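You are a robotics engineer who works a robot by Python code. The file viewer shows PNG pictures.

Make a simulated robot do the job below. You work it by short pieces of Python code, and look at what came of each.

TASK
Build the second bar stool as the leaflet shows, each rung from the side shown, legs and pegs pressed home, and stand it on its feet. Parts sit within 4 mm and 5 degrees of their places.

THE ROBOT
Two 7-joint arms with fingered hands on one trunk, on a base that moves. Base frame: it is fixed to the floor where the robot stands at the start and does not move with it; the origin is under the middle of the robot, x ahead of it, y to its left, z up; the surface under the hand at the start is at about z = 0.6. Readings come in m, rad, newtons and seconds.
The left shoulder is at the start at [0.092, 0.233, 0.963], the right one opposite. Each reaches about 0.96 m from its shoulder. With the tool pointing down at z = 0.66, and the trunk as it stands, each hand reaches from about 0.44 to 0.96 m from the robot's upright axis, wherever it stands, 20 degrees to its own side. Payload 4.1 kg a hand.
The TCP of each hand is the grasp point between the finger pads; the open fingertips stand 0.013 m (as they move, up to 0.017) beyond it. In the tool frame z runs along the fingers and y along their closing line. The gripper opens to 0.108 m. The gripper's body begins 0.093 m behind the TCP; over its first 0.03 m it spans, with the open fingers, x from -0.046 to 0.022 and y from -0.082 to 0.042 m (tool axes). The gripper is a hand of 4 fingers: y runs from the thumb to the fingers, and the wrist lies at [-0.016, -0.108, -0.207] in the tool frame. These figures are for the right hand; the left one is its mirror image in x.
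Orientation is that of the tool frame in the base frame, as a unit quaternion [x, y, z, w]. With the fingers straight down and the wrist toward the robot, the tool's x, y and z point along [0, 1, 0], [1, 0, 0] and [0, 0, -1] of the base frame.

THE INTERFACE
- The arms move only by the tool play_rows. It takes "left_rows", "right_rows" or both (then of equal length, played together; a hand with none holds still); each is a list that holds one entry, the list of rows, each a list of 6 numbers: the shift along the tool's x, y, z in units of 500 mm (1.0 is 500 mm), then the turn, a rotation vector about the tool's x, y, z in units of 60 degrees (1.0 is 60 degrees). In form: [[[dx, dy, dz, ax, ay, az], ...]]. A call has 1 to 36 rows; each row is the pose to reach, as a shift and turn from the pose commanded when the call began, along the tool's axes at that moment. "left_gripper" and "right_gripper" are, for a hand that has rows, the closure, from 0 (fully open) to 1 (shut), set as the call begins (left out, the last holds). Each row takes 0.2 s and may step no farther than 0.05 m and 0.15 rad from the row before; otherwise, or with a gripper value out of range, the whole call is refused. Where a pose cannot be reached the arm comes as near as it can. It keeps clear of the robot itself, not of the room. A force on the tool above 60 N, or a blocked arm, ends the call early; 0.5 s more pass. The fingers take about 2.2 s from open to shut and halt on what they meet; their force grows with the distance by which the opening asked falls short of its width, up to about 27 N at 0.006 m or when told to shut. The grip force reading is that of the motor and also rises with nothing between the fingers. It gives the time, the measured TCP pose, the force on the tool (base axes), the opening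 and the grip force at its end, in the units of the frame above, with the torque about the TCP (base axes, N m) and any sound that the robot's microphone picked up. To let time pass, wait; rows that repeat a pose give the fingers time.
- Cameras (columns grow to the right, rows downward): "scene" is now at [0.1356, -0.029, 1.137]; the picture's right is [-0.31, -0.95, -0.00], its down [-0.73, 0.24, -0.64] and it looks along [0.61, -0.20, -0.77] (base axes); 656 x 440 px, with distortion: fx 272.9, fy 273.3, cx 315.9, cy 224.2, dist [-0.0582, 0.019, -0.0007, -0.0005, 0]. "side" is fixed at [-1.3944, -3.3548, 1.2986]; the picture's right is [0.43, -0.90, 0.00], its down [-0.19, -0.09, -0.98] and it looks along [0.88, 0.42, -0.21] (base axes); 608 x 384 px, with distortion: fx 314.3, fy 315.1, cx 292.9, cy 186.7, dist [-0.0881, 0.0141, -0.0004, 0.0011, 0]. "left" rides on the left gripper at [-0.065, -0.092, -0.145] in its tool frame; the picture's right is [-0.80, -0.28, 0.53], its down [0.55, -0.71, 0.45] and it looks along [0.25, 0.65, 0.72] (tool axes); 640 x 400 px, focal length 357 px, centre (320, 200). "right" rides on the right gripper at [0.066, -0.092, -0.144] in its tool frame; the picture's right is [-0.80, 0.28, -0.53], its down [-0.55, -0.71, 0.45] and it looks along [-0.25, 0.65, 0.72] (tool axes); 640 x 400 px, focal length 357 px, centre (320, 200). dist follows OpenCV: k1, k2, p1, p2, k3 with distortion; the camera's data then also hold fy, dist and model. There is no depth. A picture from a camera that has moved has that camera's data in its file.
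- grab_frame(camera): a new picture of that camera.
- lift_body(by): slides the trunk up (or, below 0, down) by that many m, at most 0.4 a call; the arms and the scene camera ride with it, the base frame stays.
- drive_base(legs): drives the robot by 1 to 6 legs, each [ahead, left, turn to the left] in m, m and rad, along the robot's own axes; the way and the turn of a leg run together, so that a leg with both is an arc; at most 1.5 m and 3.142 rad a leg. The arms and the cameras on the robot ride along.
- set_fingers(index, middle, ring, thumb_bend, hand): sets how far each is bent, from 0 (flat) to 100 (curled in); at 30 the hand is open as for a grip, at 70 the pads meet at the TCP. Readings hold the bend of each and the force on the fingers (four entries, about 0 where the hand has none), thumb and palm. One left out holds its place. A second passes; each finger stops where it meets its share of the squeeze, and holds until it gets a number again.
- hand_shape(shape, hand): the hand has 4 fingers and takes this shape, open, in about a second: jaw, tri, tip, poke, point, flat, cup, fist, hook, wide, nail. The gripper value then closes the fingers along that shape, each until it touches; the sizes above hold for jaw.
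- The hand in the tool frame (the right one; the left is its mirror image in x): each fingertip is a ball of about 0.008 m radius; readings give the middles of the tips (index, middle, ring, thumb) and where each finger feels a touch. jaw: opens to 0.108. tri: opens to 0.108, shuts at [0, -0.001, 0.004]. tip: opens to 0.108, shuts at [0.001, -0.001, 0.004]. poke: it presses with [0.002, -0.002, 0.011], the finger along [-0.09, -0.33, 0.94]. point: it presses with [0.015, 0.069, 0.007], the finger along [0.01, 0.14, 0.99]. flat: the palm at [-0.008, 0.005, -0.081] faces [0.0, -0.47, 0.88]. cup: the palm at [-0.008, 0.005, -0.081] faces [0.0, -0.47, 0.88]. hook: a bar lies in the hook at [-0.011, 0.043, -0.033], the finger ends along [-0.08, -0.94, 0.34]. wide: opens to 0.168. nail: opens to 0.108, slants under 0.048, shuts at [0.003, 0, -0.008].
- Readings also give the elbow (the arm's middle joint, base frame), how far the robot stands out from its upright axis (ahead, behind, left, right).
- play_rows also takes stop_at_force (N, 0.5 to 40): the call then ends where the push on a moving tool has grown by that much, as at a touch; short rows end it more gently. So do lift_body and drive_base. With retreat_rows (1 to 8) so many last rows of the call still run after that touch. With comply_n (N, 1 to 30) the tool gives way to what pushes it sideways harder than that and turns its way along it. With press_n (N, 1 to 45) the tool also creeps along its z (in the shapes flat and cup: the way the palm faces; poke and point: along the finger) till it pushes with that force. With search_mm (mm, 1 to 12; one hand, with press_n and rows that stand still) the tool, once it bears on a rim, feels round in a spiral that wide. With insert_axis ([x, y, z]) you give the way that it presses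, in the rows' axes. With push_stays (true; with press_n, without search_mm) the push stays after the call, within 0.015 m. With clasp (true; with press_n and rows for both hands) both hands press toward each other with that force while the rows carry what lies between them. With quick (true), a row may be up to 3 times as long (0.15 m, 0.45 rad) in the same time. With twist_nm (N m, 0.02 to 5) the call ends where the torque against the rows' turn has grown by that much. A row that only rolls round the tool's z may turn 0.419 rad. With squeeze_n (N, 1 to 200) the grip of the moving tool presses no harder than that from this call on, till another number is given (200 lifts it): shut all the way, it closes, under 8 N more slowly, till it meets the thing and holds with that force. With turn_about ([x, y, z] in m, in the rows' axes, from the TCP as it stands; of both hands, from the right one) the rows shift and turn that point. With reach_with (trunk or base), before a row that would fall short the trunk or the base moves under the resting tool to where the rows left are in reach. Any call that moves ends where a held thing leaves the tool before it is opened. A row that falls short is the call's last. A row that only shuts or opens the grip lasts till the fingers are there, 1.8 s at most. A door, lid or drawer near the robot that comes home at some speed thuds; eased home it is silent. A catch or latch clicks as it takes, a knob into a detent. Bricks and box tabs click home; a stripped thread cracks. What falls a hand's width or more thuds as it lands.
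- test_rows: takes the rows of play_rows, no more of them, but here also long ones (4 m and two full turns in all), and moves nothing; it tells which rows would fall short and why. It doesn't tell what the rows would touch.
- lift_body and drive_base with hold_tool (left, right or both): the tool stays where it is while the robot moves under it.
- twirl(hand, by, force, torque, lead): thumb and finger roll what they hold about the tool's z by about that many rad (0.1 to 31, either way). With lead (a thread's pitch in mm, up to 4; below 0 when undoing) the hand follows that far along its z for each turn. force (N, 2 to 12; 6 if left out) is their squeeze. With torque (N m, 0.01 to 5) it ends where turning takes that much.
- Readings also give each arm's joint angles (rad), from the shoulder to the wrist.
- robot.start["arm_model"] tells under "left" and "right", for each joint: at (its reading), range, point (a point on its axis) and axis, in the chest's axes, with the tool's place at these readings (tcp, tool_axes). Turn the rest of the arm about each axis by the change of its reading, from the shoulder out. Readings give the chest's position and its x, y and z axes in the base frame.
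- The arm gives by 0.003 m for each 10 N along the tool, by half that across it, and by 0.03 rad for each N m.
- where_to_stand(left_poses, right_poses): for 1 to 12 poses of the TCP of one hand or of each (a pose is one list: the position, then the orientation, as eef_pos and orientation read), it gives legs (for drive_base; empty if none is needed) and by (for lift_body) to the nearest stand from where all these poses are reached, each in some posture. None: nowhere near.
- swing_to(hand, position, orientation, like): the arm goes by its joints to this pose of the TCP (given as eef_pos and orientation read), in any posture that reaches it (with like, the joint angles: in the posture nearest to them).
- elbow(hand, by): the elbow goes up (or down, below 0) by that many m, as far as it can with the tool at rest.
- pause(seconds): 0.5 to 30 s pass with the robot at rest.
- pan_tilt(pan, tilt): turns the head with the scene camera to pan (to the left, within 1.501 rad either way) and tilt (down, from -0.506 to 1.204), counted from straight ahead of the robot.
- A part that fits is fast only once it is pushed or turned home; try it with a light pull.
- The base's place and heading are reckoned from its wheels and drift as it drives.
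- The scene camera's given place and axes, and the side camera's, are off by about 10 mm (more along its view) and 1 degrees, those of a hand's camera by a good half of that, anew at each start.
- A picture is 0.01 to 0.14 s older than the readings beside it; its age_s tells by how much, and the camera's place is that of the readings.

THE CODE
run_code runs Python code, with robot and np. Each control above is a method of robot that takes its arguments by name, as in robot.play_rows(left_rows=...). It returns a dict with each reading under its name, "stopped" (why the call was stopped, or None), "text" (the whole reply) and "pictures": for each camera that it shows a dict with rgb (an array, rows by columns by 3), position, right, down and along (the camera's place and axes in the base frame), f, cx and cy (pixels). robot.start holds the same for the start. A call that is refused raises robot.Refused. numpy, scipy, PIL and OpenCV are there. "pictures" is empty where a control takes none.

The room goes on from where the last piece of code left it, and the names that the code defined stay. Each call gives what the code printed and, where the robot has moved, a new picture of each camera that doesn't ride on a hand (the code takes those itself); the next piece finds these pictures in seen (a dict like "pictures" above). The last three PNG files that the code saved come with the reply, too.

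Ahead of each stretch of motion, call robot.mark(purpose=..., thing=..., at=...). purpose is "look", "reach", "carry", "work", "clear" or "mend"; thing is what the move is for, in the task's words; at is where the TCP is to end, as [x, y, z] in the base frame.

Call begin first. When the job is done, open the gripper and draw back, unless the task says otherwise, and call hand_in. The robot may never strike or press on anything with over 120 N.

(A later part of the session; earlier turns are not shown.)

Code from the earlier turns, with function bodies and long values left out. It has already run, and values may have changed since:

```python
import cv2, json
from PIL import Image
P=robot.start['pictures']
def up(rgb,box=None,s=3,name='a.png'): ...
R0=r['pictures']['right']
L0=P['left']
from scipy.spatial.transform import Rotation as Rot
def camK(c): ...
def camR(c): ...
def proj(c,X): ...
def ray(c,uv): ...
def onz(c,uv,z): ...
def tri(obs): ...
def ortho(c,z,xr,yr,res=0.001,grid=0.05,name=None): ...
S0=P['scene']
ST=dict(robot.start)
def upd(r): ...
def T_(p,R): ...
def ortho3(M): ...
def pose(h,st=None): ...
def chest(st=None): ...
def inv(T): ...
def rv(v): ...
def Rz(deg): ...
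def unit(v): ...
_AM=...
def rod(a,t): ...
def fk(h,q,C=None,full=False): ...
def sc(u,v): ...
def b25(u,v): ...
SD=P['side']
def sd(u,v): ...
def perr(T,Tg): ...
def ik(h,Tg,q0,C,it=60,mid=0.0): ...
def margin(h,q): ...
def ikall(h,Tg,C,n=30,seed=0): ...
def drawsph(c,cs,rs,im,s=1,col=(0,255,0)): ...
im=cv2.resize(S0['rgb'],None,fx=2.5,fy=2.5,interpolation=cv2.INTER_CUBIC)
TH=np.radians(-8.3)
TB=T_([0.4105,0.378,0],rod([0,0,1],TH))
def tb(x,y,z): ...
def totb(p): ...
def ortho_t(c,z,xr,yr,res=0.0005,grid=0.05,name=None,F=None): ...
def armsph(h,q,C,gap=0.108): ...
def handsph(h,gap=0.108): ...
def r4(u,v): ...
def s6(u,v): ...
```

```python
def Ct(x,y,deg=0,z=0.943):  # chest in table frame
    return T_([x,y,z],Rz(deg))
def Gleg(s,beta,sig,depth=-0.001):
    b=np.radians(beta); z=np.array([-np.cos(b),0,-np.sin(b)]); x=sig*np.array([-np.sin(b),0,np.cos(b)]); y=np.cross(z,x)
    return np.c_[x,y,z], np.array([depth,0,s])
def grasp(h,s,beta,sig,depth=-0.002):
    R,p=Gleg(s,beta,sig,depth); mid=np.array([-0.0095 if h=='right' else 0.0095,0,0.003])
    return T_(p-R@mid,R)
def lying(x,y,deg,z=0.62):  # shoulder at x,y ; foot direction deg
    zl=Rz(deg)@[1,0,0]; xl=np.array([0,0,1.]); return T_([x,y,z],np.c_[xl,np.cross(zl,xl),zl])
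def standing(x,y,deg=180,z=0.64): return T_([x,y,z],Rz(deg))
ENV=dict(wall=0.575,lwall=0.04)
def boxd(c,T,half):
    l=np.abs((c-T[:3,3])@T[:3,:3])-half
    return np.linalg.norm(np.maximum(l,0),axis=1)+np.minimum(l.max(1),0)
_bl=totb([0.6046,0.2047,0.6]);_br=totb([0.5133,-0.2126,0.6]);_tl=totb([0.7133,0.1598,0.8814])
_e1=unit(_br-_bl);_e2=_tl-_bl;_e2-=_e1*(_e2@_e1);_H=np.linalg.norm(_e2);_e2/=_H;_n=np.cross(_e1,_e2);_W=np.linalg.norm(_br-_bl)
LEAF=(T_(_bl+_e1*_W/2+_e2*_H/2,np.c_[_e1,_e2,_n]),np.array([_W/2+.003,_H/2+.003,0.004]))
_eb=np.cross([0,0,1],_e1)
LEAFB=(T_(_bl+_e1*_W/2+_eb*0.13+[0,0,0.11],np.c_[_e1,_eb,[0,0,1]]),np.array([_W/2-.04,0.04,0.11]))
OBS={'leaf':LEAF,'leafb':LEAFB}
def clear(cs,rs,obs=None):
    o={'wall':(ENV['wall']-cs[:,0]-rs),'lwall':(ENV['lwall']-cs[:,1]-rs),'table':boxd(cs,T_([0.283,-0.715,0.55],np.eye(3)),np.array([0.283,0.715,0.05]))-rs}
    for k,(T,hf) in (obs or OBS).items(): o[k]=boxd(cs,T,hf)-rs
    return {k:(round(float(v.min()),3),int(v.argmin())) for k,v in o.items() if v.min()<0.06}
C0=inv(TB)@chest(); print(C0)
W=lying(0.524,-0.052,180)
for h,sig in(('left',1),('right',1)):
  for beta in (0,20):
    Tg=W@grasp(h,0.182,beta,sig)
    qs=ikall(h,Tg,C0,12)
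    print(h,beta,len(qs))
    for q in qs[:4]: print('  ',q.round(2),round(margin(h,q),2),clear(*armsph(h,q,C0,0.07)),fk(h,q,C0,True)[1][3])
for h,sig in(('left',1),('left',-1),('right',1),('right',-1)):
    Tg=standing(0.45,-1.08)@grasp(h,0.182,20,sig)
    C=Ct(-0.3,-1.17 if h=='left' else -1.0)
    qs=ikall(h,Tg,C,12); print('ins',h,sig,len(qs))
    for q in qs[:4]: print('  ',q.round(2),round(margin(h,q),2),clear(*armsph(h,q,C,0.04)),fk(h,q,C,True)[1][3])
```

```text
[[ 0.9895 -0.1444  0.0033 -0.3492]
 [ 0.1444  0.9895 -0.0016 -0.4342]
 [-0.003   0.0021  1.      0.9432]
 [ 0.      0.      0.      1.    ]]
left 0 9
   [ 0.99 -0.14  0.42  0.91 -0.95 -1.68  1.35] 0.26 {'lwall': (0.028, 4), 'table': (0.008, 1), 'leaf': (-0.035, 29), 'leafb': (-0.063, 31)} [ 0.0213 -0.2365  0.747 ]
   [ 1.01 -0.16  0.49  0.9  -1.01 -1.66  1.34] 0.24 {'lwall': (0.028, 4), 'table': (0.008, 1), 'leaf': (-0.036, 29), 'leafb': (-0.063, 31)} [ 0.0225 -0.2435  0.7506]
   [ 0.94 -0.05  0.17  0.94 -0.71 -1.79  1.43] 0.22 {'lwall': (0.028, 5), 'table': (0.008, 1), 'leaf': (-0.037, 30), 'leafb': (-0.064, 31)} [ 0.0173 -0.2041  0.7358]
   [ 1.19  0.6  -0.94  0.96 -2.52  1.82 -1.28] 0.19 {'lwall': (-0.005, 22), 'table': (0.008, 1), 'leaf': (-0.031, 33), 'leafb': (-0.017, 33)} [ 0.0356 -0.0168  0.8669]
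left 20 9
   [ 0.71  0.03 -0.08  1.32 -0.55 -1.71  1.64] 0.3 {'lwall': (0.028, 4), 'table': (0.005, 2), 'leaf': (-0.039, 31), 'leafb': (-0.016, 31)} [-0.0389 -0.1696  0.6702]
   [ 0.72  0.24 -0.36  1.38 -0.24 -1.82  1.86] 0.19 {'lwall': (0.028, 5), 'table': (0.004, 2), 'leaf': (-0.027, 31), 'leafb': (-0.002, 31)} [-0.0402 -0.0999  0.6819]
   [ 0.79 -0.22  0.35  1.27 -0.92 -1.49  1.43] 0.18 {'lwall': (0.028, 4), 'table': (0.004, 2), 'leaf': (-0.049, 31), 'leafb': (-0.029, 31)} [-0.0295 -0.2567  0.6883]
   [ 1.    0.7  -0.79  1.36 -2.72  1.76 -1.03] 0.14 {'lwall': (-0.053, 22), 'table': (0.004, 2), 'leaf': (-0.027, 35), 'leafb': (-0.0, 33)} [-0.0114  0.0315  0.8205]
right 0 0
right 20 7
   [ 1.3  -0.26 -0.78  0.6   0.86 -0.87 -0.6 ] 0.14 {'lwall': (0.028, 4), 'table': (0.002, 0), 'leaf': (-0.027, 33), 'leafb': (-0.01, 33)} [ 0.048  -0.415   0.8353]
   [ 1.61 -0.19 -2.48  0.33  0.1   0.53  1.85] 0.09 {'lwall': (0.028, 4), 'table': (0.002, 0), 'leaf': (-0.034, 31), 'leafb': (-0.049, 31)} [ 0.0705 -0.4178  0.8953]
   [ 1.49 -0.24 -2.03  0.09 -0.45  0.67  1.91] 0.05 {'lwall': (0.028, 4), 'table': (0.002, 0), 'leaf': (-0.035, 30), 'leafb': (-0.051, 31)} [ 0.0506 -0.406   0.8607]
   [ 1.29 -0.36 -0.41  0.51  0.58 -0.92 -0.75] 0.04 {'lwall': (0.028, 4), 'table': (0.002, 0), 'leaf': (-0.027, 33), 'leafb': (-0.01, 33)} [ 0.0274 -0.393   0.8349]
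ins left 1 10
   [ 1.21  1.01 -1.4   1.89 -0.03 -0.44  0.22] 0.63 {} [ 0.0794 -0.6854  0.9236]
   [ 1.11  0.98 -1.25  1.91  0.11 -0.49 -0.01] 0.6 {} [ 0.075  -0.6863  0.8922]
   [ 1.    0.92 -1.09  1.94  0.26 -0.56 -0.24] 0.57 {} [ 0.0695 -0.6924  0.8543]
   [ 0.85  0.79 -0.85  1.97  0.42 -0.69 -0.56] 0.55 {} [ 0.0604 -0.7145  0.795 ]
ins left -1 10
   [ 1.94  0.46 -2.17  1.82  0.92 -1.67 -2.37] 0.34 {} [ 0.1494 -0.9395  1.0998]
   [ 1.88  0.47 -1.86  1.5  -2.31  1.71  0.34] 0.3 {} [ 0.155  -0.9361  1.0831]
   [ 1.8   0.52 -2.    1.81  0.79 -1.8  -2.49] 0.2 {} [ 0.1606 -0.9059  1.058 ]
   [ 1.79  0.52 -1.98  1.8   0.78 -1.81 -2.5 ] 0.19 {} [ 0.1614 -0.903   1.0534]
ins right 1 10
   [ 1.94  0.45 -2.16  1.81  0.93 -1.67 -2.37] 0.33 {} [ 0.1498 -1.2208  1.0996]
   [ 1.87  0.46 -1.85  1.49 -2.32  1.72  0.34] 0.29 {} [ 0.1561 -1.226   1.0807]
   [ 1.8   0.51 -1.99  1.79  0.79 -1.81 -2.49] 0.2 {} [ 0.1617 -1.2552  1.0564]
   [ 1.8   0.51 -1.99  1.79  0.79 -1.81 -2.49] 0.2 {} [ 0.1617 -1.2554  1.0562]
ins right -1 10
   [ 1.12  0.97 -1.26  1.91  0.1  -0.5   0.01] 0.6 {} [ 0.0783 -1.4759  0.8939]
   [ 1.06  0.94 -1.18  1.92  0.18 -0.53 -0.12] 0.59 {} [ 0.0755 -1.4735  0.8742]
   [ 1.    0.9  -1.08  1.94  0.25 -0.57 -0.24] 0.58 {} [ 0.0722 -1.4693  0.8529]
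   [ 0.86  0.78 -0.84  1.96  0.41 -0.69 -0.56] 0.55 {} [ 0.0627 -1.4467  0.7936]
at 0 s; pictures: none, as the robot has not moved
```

```python
PICS=[]; STOP=[0]
def addpic(name,c):
    c=dict(c); c['cam']=name; c['stop']=STOP[0]; c['st']={k:v for k,v in ST.items() if k not in('text','arm_model','pictures')}; c['id']=len(PICS); PICS.append(c); return c
for n,c in(('scene',S0),('left',L0),('right',R0)): addpic(n,c)
def snap(*cams):
    out=[]
    for n in cams:
        out.append(addpic(n,robot.grab_frame(camera=n)['pictures'][n]))
    print('pics',[(c['id'],c['cam']) for c in out])
    return out[0] if len(out)==1 else out
def brief(r,hs=('left','right')):
    print('t',r.get('time'),'stopped:',r.get('stopped'),'base',r.get('robot x, y, heading'),'chest z',r.get('chest position',[0,0,0])[2])
    for h in hs:
        if h+'_eef_pos' in r: print(' ',h,r[h+'_eef_pos'],'F',r[h+'_ft_force'],'M',r[h+'_moment'],'gap',r[h+'_finger_gap'],'grip',r[h+'_gripper_force'],'ff',r[h+'_finger forces'],'q',r[h+'_joint angles'])
robot.mark(purpose='reach',thing='leg by the left wall',at=list(map(float,tb(0.34,-0.052,0.62))))
r=upd(robot.lift_body(by=0.12)); brief(r); print(r['text'])
a,b,c=snap('scene','left','right')
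up(b['rgb'],None,2,'a.png');up(c['rgb'],None,2,'b.png')
```

```text
t 2.0 stopped: None base [0.0021, 0.0026, 0.001] chest z 1.063
  left [0.6656, -0.032, 1.024] F [1.0, 0.2, -0.9] M [0.01, -0.01, 0.02] gap 0.1078 grip 0.0 ff [0.0, 0.0, 0.0, 0.0, 0.0, 0.0] q [1.497, 0.504, -0.937, 1.782, 0.96, -1.826, 1.377]
  right [0.3824, -0.5559, 1.0094] F [0.0, -0.1, 0.3] M [0.0, 0.02, 0.01] gap 0.1075 grip 0.0 ff [0.1, 0.1, 0.0, 0.0, 0.0, 0.0] q [-0.597, 1.375, 1.122, 2.274, 1.578, -1.473, 0.412]
time: 2.0
left_eef_pos: [0.6656, -0.032, 1.024]
left_orientation: [0.707, 0.707, 0.0, -0.002]
left_ft_force: [1.0, 0.2, -0.9]
left_moment: [0.01, -0.01, 0.02]
left_finger_gap: 0.1078
left_gripper_force: 0.0
left_shape: jaw
left_bend: [30.0, 30.0, 30.0, 30.0]
left_finger forces: [0.0, 0.0, 0.0, 0.0, 0.0, 0.0]
left_fingertips: [[-0.0093, 0.0614, 0.0044], [0.0097, 0.061, 0.0036], [0.0272, 0.0614, -0.0002], [0.0069, -0.0604, 0.001]]
left_joint angles: [1.497, 0.504, -0.937, 1.782, 0.96, -1.826, 1.377]
left_elbow: [0.4739, 0.2855, 1.0897]
right_eef_pos: [0.3824, -0.5559, 1.0094]
right_orientation: [0.707, 0.707, 0.0, -0.002]
right_ft_force: [0.0, -0.1, 0.3]
right_moment: [0.0, 0.02, 0.01]
right_finger_gap: 0.1075
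right_gripper_force: 0.0
right_shape: jaw
right_bend: [30.0, 30.0, 30.0, 30.0]
right_finger forces: [0.1, 0.1, 0.0, 0.0, 0.0, 0.0]
right_fingertips: [[0.0092, 0.061, 0.0033], [-0.0099, 0.062, 0.004], [-0.0279, 0.0621, 0.0], [-0.0074, -0.0614, 0.0015]]
right_joint angles: [-0.597, 1.375, 1.122, 2.274, 1.578, -1.473, 0.412]
right_elbow: [-0.0218, -0.6136, 1.0404]
trunk travel left (down, up): [-0.57, 0.37]
robot x, y, heading: [0.0021, 0.0026, 0.001]
stands out: [0.747, 0.289, 0.348, 0.684]
chest position: [0.0028, -0.0028, 1.063]
chest axes: [[1.0, 0.0, -0.0033], [0.0, 1.0, 0.0023], [0.0033, -0.0023, 1.0]]
head pan, tilt: [-0.312, 0.878]
pics [(3, 'scene'), (4, 'left'), (5, 'right')]
at 2 s; pictures: scene, side, a.png, b.png
```

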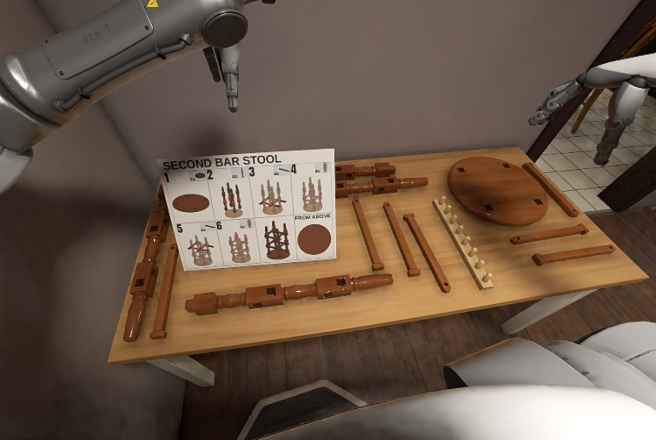

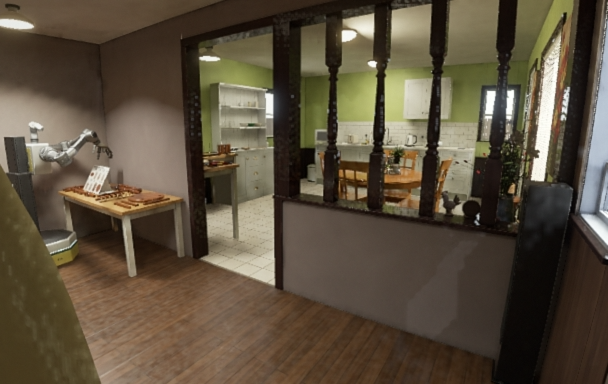

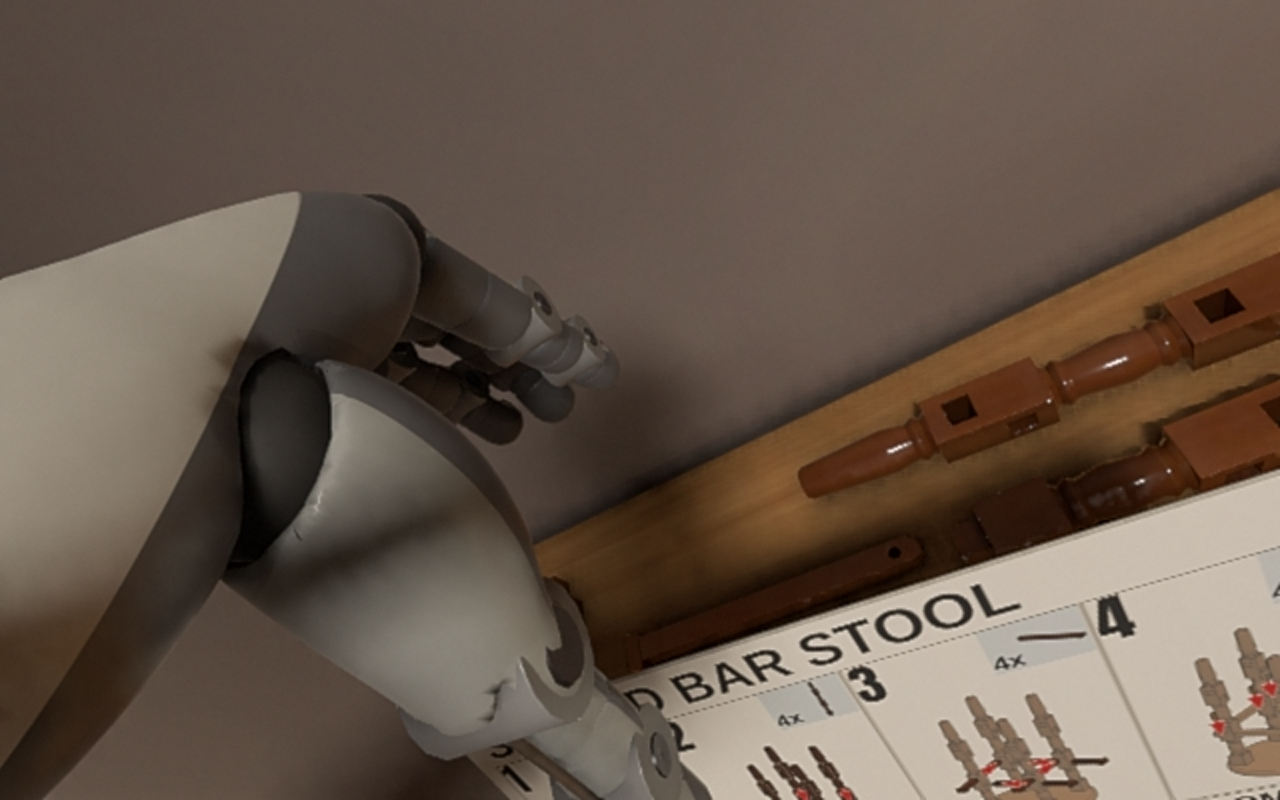

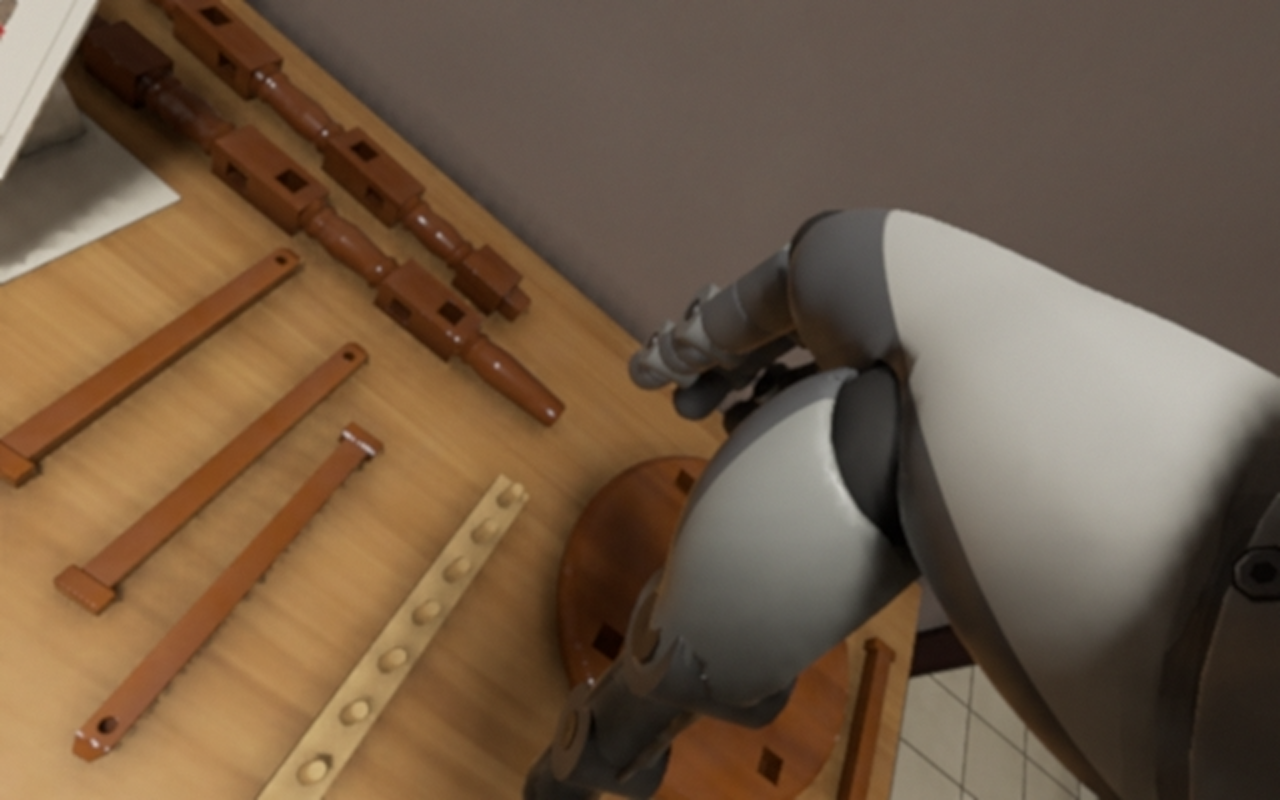

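```python
from scipy.ndimage import map_coordinates, gaussian_filter
PAR={}; PRI={}
def setp(k,v,s=None):
    PAR[k]=np.array(v,float).ravel().copy()
    if s is not None: PRI[k]=(PAR[k].copy(),np.broadcast_to(np.array(s,float),PAR[k].shape).copy())
def X6(v):
    t=np.linalg.norm(v[3:6]); return T_(v[:3],rod(v[3:6]/t,t) if t>1e-12 else np.eye(3))
def to6(T): return np.r_[T[:3,3],Rot.from_matrix(T[:3,:3]).as_rotvec()]
setp('cam_scene',np.zeros(6),[.008,.008,.012,.015,.015,.015]); setp('cam_left',np.zeros(6),[.005,.005,.007,.009,.009,.009]); setp('cam_right',np.zeros(6),[.005,.005,.007,.009,.009,.009])
setp('zt',[0.6],0.01); setp('stop0',[0,0,0],1e-6)
TBi=inv(TB)
STOPC={0:np.zeros(2)}
def Wb(stop=None,p=None):   # world(table frame) from reported base frame
    stop=STOP[0] if stop is None else stop
    v=(p or PAR)['stop%d'%stop]; R=rod([0,0,1],v[2]); c=np.r_[STOPC[stop],0]
    return TBi@T_(np.r_[v[:2],0]+c-R@c,R)
def campose(c,p=None):
    p=p or PAR
    if 'T0' not in c: c['T0']=T_(c['position'],camR(c).T)
    k='pic%d'%c['id']
    if k not in PAR: setp(k,np.zeros(6),[.0005]*3+[.0012]*3)
    return Wb(c['stop'],p)@c['T0']@X6(p['cam_'+c['cam']])@X6(p.get(k,PAR[k]))
def wc(c,p=None):
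    T=campose(c,p); d=dict(c); d['position']=T[:3,3]; d['right'],d['down'],d['along']=T[:3,0],T[:3,1],T[:3,2]; return d
def projT(c,T,X):
    K,d=camK(c); Y=(X-T[:3,3])@T[:3,:3]; z=np.maximum(Y[:,2],1e-3); x=Y[:,0]/z; y=Y[:,1]/z
    if d[0]!=0:
        r2=np.minimum(x*x+y*y,3); k=1+d[0]*r2+d[1]*r2*r2
        x,y=x*k+2*d[2]*x*y+d[3]*(r2+2*x*x),y*k+d[2]*(r2+2*y*y)+2*d[3]*x*y
    return np.c_[K[0,0]*x+K[0,2],K[1,1]*y+K[1,2]]
I3=np.eye(3)
def e_box(lo,hi):
    E=[]
    for a in range(3):
        b,c=(a+1)%3,(a+2)%3
        for sb in(0,1):
            for sc_ in(0,1):
                A=np.zeros(3);A[b]=(lo,hi)[sb][b];A[c]=(lo,hi)[sc_][c];B=A.copy();A[a]=lo[a];B[a]=hi[a]
                E.append(np.r_[A,B,I3[b]*(2*sb-1),I3[c]*(2*sc_-1)])
    return E
def e_rect(c,e1,e2,n):
    c,e1,e2=map(np.array,(c,e1,e2)); v=[c-e1-e2,c+e1-e2,c+e1+e2,c-e1+e2]
    return [np.r_[v[i],v[(i+1)%4],n,n] for i in range(4)]
def e_circ(c,r,n=12):
    t=np.linspace(0,2*np.pi,n+1); v=np.array(c)+r*1.02*np.c_[np.cos(t),np.sin(t),0*t]
    return [np.r_[v[i],v[i+1],0,0,1,0,0,1] for i in range(n)]
setp('leg',[.04,.02,.024,.048,.124,.206,.17,.147,.183,.0195],.004)
def m_leg(s,cp=None):
    w,lt,wt,s1,b0,b1,dz,hl,hh,hw=s; w/=2;wt/=2;hw/=2
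    bx=[([-wt,-wt,-lt],[wt,wt,0.0]),([-w,-w,0],[w,w,s1]),([-w,-w,b0],[w,w,b1]),([-w,-w,b0+dz],[w,w,b1+dz])]
    E=[]
    for i,(lo,hi) in enumerate(bx):
        e=e_box(lo,hi)
        if i==0: e=[x for x in e if not(x[2]==0 and x[5]==0)]
        E+=e
    for o in(0,dz):
        for sg in(1,-1):
            E+=e_rect([sg*w,0,hh+o],[0,hw,0],[0,0,hw],[sg,0,0])+e_rect([0,sg*w,hl+o],[hw,0,0],[0,0,hw],[0,sg,0])
    return np.array(E),bx+[([-.0165,-.0165,s1],[.0165,.0165,0.48])]
setp('rung',[.019,.019,.239,.229,.0045,.012,.030,.022,.008,.011],[.003]*10)
def m_rung(s,cp=None):
    w,h,l,hx,hr,dl,dw,dh,tl,tw=s; w/=2;h/=2;dw/=2;dh/=2;tw/=2
    bx=[([0,-w,-h],[l,w,h]),([-dl,-dw,-dh],[0,dw,dh])]
    E=e_box(*bx[0])[:4]+e_box(*bx[1])+e_circ([hx,0,h],hr,8)
    v=[(1,1),(-1,1),(-1,-1),(1,-1)]
    for i in range(4):
        a,b=v[i],v[(i+1)%4]; m=np.array([0,a[0]+b[0],a[1]+b[1]])/2
        E.append(np.r_[l+tl,a[0]*tw,a[1]*tw,l+tl,b[0]*tw,b[1]*tw,1,0,0,unit(m+[0.5,0,0])])
        E.append(np.r_[l,a[0]*w,a[1]*h,l+tl,a[0]*tw,a[1]*tw,unit([.5,a[0],0]),unit([.5,0,a[1]])])
    return np.array(E),bx
setp('seat',[.092,.0245],[.004,.002])
def m_seat(s,cp=None):
    a,m=s; E=[]
    for x in(a,-a):
        for y in(a,-a): E+=e_rect([x,y,0],[m/2,0,0],[0,m/2,0],[0,0,1])
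    return np.array(E),[([-.115,-.115,-.04],[.115,.115,0]),([-.06,-.15,-.04],[.06,.15,-.001]),([-.15,-.06,-.04],[.15,.06,-.001])]
setp('table',[.565,1.43],.03)
def m_table(s,cp=None):
    return np.array(e_rect([s[0]/2,-s[1]/2,0],[s[0]/2,0,0],[0,s[1]/2,0],[0,0,1])),[]
setp('leaf',[_W,_H],.01)
def m_leaf(s,cp=None):
    return np.array(e_rect([0,0,0],[s[0]/2,0,0],[0,s[1]/2,0],[0,0,1])),[([-s[0]/2,-s[1]/2,-.002],[s[0]/2,s[1]/2,0])]
setp('strip',[.33,.03,.016],.005)
def m_strip(s,cp=None):
    b=([0,-s[1]/2,0],[s[0],s[1]/2,s[2]]); return np.array([e for e in e_box(*b) if e[2]>0 or e[5]>0]),[b,([.01,-.007,0],[s[0]-.01,.007,.046])]
MOD=dict(leg=m_leg,rung=m_rung,seat=m_seat,table=m_table,leaf=m_leaf,strip=m_strip)
OBJ={}
def addobj(n,kind,fn,deps,p0=0,p1=10**9): OBJ[n]=dict(kind=kind,fn=fn,deps=deps,p0=p0,p1=p1)
def flat(n,kind,x,y,deg,p0=0):
    setp(n,[x,y,np.radians(deg)],[.05,.05,.2])
    if kind=='leg': fn=lambda p,c=None:lying(p[n][0],p[n][1],np.degrees(p[n][2]),p['zt'][0]+p['leg'][0]/2)
    elif kind=='rung': fn=lambda p,c=None:T_([p[n][0],p[n][1],p['zt'][0]+p['rung'][7]/2],rod([0,0,1],p[n][2])@rod([0,1,0],(p['rung'][7]-p['rung'][1])/2/.24))
    elif kind=='seat': fn=lambda p,c=None:T_([p[n][0],p[n][1],p['zt'][0]+p['th'][0]],rod([0,0,1],p[n][2]))
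    else: fn=lambda p,c=None:T_([p[n][0],p[n][1],p['zt'][0]],rod([0,0,1],p[n][2]))
    addobj(n,kind,fn,[n,'zt']+(['th'] if kind=='seat' else []),p0)
def free(n,kind,T,sig=(.02,)*3+(.1,)*3,p0=0):
    setp(n,np.zeros(6),sig); T=T.copy(); addobj(n,kind,lambda p,c=None:T@X6(p[n]),[n],p0)
setp('th',[.04],.01)
def opose(n,c=None): return OBJ[n]['fn'](PAR,c)
def live(c): return [n for n,o in OBJ.items() if o['p0']<=c['id']<o['p1']]
def occluded(c,X,cp):
    D=X-cp; L=np.linalg.norm(D,axis=1); occ=np.zeros(len(X),bool)
    for n in live(c):
        o=OBJ[n]; T=opose(n,c); ol=(cp-T[:3,3])@T[:3,:3]; dl=D@T[:3,:3]; dl=np.where(np.abs(dl)<1e-9,1e-9,dl)
        for lo,hi in MOD[o['kind']](PAR[o['kind']],ol)[1]:
            t0=(np.array(lo)+2e-4-ol)/dl; t1=(np.array(hi)-2e-4-ol)/dl
            a=np.minimum(t0,t1).max(1); b=np.maximum(t0,t1).min(1)
            occ|=(a<b)&(b>0)&(a*L<L-0.002)
    return occ
def robmask(c):
    if 'mask' not in c:
        f=gaussian_filter(c['rgb'].astype(np.float32),(0.7,0.7,0)); c['f32']=f
        m=np.zeros(f.shape[:2],np.uint8); st=c['st']; cs=[];rs=[]
        for h in('left','right'):
            a,b=armsph(h,st[h+'_joint angles'],chest(st),st[h+'_finger_gap'])
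            if h==c['cam']: a,b=a[:13],b[:13]
            cs.append(a);rs.append(b)
        for x,r in zip(np.vstack(cs),np.concatenate(rs)):
            d=(x-c['position'])@np.array(c['along'])
            if d<0.03: continue
            u=proj(c,x)
            if np.abs(u).max()<3000: cv2.circle(m,(int(u[0]),int(u[1])),int(1.45*r/d*c['f'])+3,1,-1)
        sat=(f[...,0]-f[...,2])/(f[...,0]+4)
        grey=cv2.dilate((sat<0.36).astype(np.uint8),np.ones((5,5),np.uint8))
        c['mask']=(m>0)&(grey>0)
    return c['mask']
def samples(c,n,step=3):
    o=OBJ[n]; T=opose(n,c); Tc=campose(c); cl=(Tc[:3,3]-T[:3,3])@T[:3,:3]
    E=MOD[o['kind']](PAR[o['kind']],cl)[0]; v=cl-(E[:,:3]+E[:,3:6])/2; v/=np.linalg.norm(v,axis=1,keepdims=True)
    d1=(v*E[:,6:9]).sum(1); d2=(v*E[:,9:12]).sum(1)
    vis=(np.maximum(d1,d2)>0.17)&~((np.minimum(d1,d2)>0)&(np.minimum(d1,d2)<0.1))
    A=E[:,:3]@T[:3,:3].T+T[:3,3]; B=E[:,3:6]@T[:3,:3].T+T[:3,3]
    ln=np.linalg.norm(A-B,axis=1)/np.maximum(np.linalg.norm((A+B)/2-Tc[:3,3],axis=1),.05)*c['f']
    ei=[];tt=[]
    for i in np.where(vis)[0]:
        k=int(np.clip((ln[i]-3)/step,1,40)); mg=min(0.5,2.0/max(ln[i],1e-3)); t=mg+(1-2*mg)*(np.arange(k)+.5)/k
        ei+=[i]*k; tt+=list(t)
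    ei=np.array(ei,int);tt=np.array(tt)
    if len(ei)==0: return ei,tt,np.zeros((0,2)),np.zeros((0,2))
    X=A[ei]+(B-A)[ei]*tt[:,None]; u=projT(c,Tc,X); du=projT(c,Tc,X+(B-A)[ei]*1e-3)-u
    du/=np.linalg.norm(du,axis=1,keepdims=True)+1e-12; nn=np.c_[-du[:,1],du[:,0]]
    H,Wd=c['rgb'].shape[:2]; ok=(u[:,0]>3)&(u[:,0]<Wd-4)&(u[:,1]>3)&(u[:,1]<H-4)&((X-Tc[:3,3])@Tc[:3,2]>0.04)
    ok&=~occluded(c,X,Tc[:3,3]); m=robmask(c); ui=np.clip(u.round().astype(int),0,[Wd-1,H-1]); ok&=~m[ui[:,1],ui[:,0]]
    return ei[ok],tt[ok],u[ok],nn[ok]
MEAS={}
def measure(c,n,rad=3,thr=2.5):
    ei,tt,u,nn=samples(c,n); MEAS.pop((c['id'],n),None)
    if len(ei)<4: return
    s=np.arange(-rad-1,rad+1.01,0.25); pts=u[:,None,:]+s[None,:,None]*nn[:,None,:]
    pr=np.stack([map_coordinates(c['f32'][...,k],[pts[...,1],pts[...,0]],order=1,mode='nearest') for k in range(3)],-1)
    g=np.linalg.norm(pr[:,4:]-pr[:,:-4],axis=2); s=s[2:-2]
    g2=g.copy(); same=(ei[1:]==ei[:-1])[:,None]; g2[1:]+=0.6*g[:-1]*same; g2[:-1]+=0.6*g[1:]*same
    pk=np.zeros_like(g,bool); pk[:,1:-1]=(g2[:,1:-1]>=g2[:,:-2])&(g2[:,1:-1]>=g2[:,2:])
    sc_=np.where(pk,np.sqrt(g2)*np.exp(-0.5*(s/(0.8*rad))**2),0); j=sc_.argmax(1); i=np.arange(len(j)); ok=(sc_[i,j]>0)&(g[i,j]>thr)
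    off=np.zeros(len(j))
    for a in np.where(ok)[0]:
        lo,hi=max(j[a]-3,0),min(j[a]+4,len(s)); w=np.maximum(g[a,lo:hi]-0.7*g[a,lo:hi].max(),0); off[a]=(w*s[lo:hi]).sum()/(w.sum()+1e-9)
    if ok.sum()<4: return
    cnt=np.bincount(ei[ok],minlength=ei.max()+1)[ei]; w=np.minimum(g[i,j]/14,1)/np.sqrt(np.maximum(cnt/3,1))
    MEAS[(c['id'],n)]=dict(ei=ei[ok],t=tt[ok],u=(u+off[:,None]*nn)[ok],n=nn[ok],w=w[ok])
def resid(key,p):
    c=PICS[key[0]]; o=OBJ[key[1]]; m=MEAS[key]; T=o['fn'](p,c); Tc=campose(c,p); k=o['kind']
    if k=='peg': E=MOD[k](p[k],(Tc[:3,3]-T[:3,3])@T[:3,:3])[0]
    else:
        ck=(k,p[k].tobytes())
        if ck not in _EC:
            if len(_EC)>300:_EC.clear()
            _EC[ck]=MOD[k](p[k])[0]
        E=_EC[ck]
    E=E[m['ei']]; X=(E[:,:3]+(E[:,3:6]-E[:,:3])*m['t'][:,None])@T[:3,:3].T+T[:3,3]
    return ((projT(c,Tc,X)-m['u'])*m['n']).sum(1)
_EC={}; EXTRA=[]
def solve(keys,freek,it=3,sig=0.45,rob=0.7,extra=()):
    freek=[k for k in dict.fromkeys(freek)]; idx={};N=0
    for k in freek: idx[k]=np.arange(N,N+len(PAR[k])); N+=len(PAR[k])
    for _ in range(it):
        H=np.zeros((N,N)); g=np.zeros(N); rr=[]
        blocks=[(lambda p,key=key:resid(key,p),['cam_'+PICS[key[0]]['cam'],'pic%d'%key[0],'stop%d'%PICS[key[0]]['stop'],OBJ[key[1]]['kind']]+OBJ[key[1]]['deps'],MEAS[key]['w']) for key in keys if key in MEAS]+[(f,d,None) for f,d in extra]
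        for f,deps,w in blocks:
            deps=[d for d in dict.fromkeys(deps) if d in idx]; r=f(PAR)
            if w is not None: rr.append(r)
            if not deps: continue
            J=[]
            for d in deps:
                for a in range(len(PAR[d])):
                    o=PAR[d][a]; PAR[d][a]=o+1e-5; J.append((f(PAR)-r)/1e-5); PAR[d][a]=o
            J=np.array(J).T; W=np.ones(len(r)) if w is None else (w/sig)**2/(1+(r/rob)**2); ii=np.concatenate([idx[d] for d in deps])
            H[np.ix_(ii,ii)]+=J.T@(J*W[:,None]); g[ii]+=J.T@(W*r)
        for k in freek:
            m,s=PRI[k]; H[idx[k],idx[k]]+=1/s**2; g[idx[k]]+=(PAR[k]-m)/s**2
        d=-np.linalg.solve(H,g)
        for k in freek: PAR[k]=PAR[k]+d[idx[k]]
    sd=np.sqrt(np.diag(np.linalg.inv(H))); rr=np.concatenate(rr) if rr else np.zeros(1)
    return {k:sd[idx[k]] for k in freek},float(np.median(np.abs(rr)))
def fit(pics,names,freek,rads=(6,4,2.5,2),extra=()):
    for rad in rads:
        keys=[]
        for c in pics:
            for n in (names or live(c)):
                if n in live(c): measure(c,n,rad); keys.append((c['id'],n))
        sd,md=solve(keys,list(freek)+['pic%d'%c['id'] for c in pics],2,rob=max(0.6,rad/3),extra=extra)
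    print('median resid %.2f px'%md, sum(len(MEAS[k]['t']) for k in keys if k in MEAS)); return sd
def show(c,name=None,box=None,s=2.5,names=None,gam=0.8):
    box=box or (0,0,c['rgb'].shape[1],c['rgb'].shape[0])
    im=cv2.resize((255*(c['rgb'][box[1]:box[3],box[0]:box[2]]/255.)**gam).astype(np.uint8),None,fx=s,fy=s,interpolation=cv2.INTER_CUBIC)
    for n in (live(c) if names is None else names):
        for u in samples(c,n,2)[2]: cv2.circle(im,(int((u[0]-box[0]+.5)*s),int((u[1]-box[1]+.5)*s)),1,(0,255,0),-1)
    if name: Image.fromarray(im).save(name)
    return im
flat('T','table',0,0,0); free('LF','leaf',LEAF[0]); flat('S','seat',0.357,-1.174,-1.5)
flat('W','leg',0.53,-0.052,180.5); flat('N','leg',0.096,-0.198,-91.3); flat('F1','leg',0.418,-0.447,-89.7); flat('F2','leg',0.497,-0.823,88.5)
flat('r1','rung',0.135,-0.671,1.2); flat('r2','rung',0.102,-0.765,0.7); flat('r3','rung',0.273,-0.817,183.2); flat('SP','strip',0.0,-0.94,0.5)
flat('r4','rung',0.04,-0.115,1.0)
S1=wc(PICS[0])
for nm,a,b in(('r5',(1095,555),(688,609)),('r6',(858,742),(1328,670)),('r7',(718,183),(1047,438))):
    A=onz(S1,s6(*a),0.619);B=onz(S1,s6(*b),0.619); d=unit(B-A); A=B-d*0.229; flat(nm,'rung',A[0],A[1],np.degrees(np.arctan2(d[1],d[0])))
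A=onz(wc(PICS[4]),[640/2,643/2],0.619);B=onz(wc(PICS[4]),[895/2,552/2],0.619); print(A,B); d=unit(B-A);A=B-d*.229; flat('r8','rung',A[0],A[1],np.degrees(np.arctan2(d[1],d[0])))
show(PICS[0],'a.png');show(PICS[5],'b.png');show(PICS[4],'c.png');
```

```text
[ 0.445  -0.1381  0.619 ] [ 0.4381 -0.3716  0.619 ]
at 2 s; pictures: a.png, b.png, c.png
```

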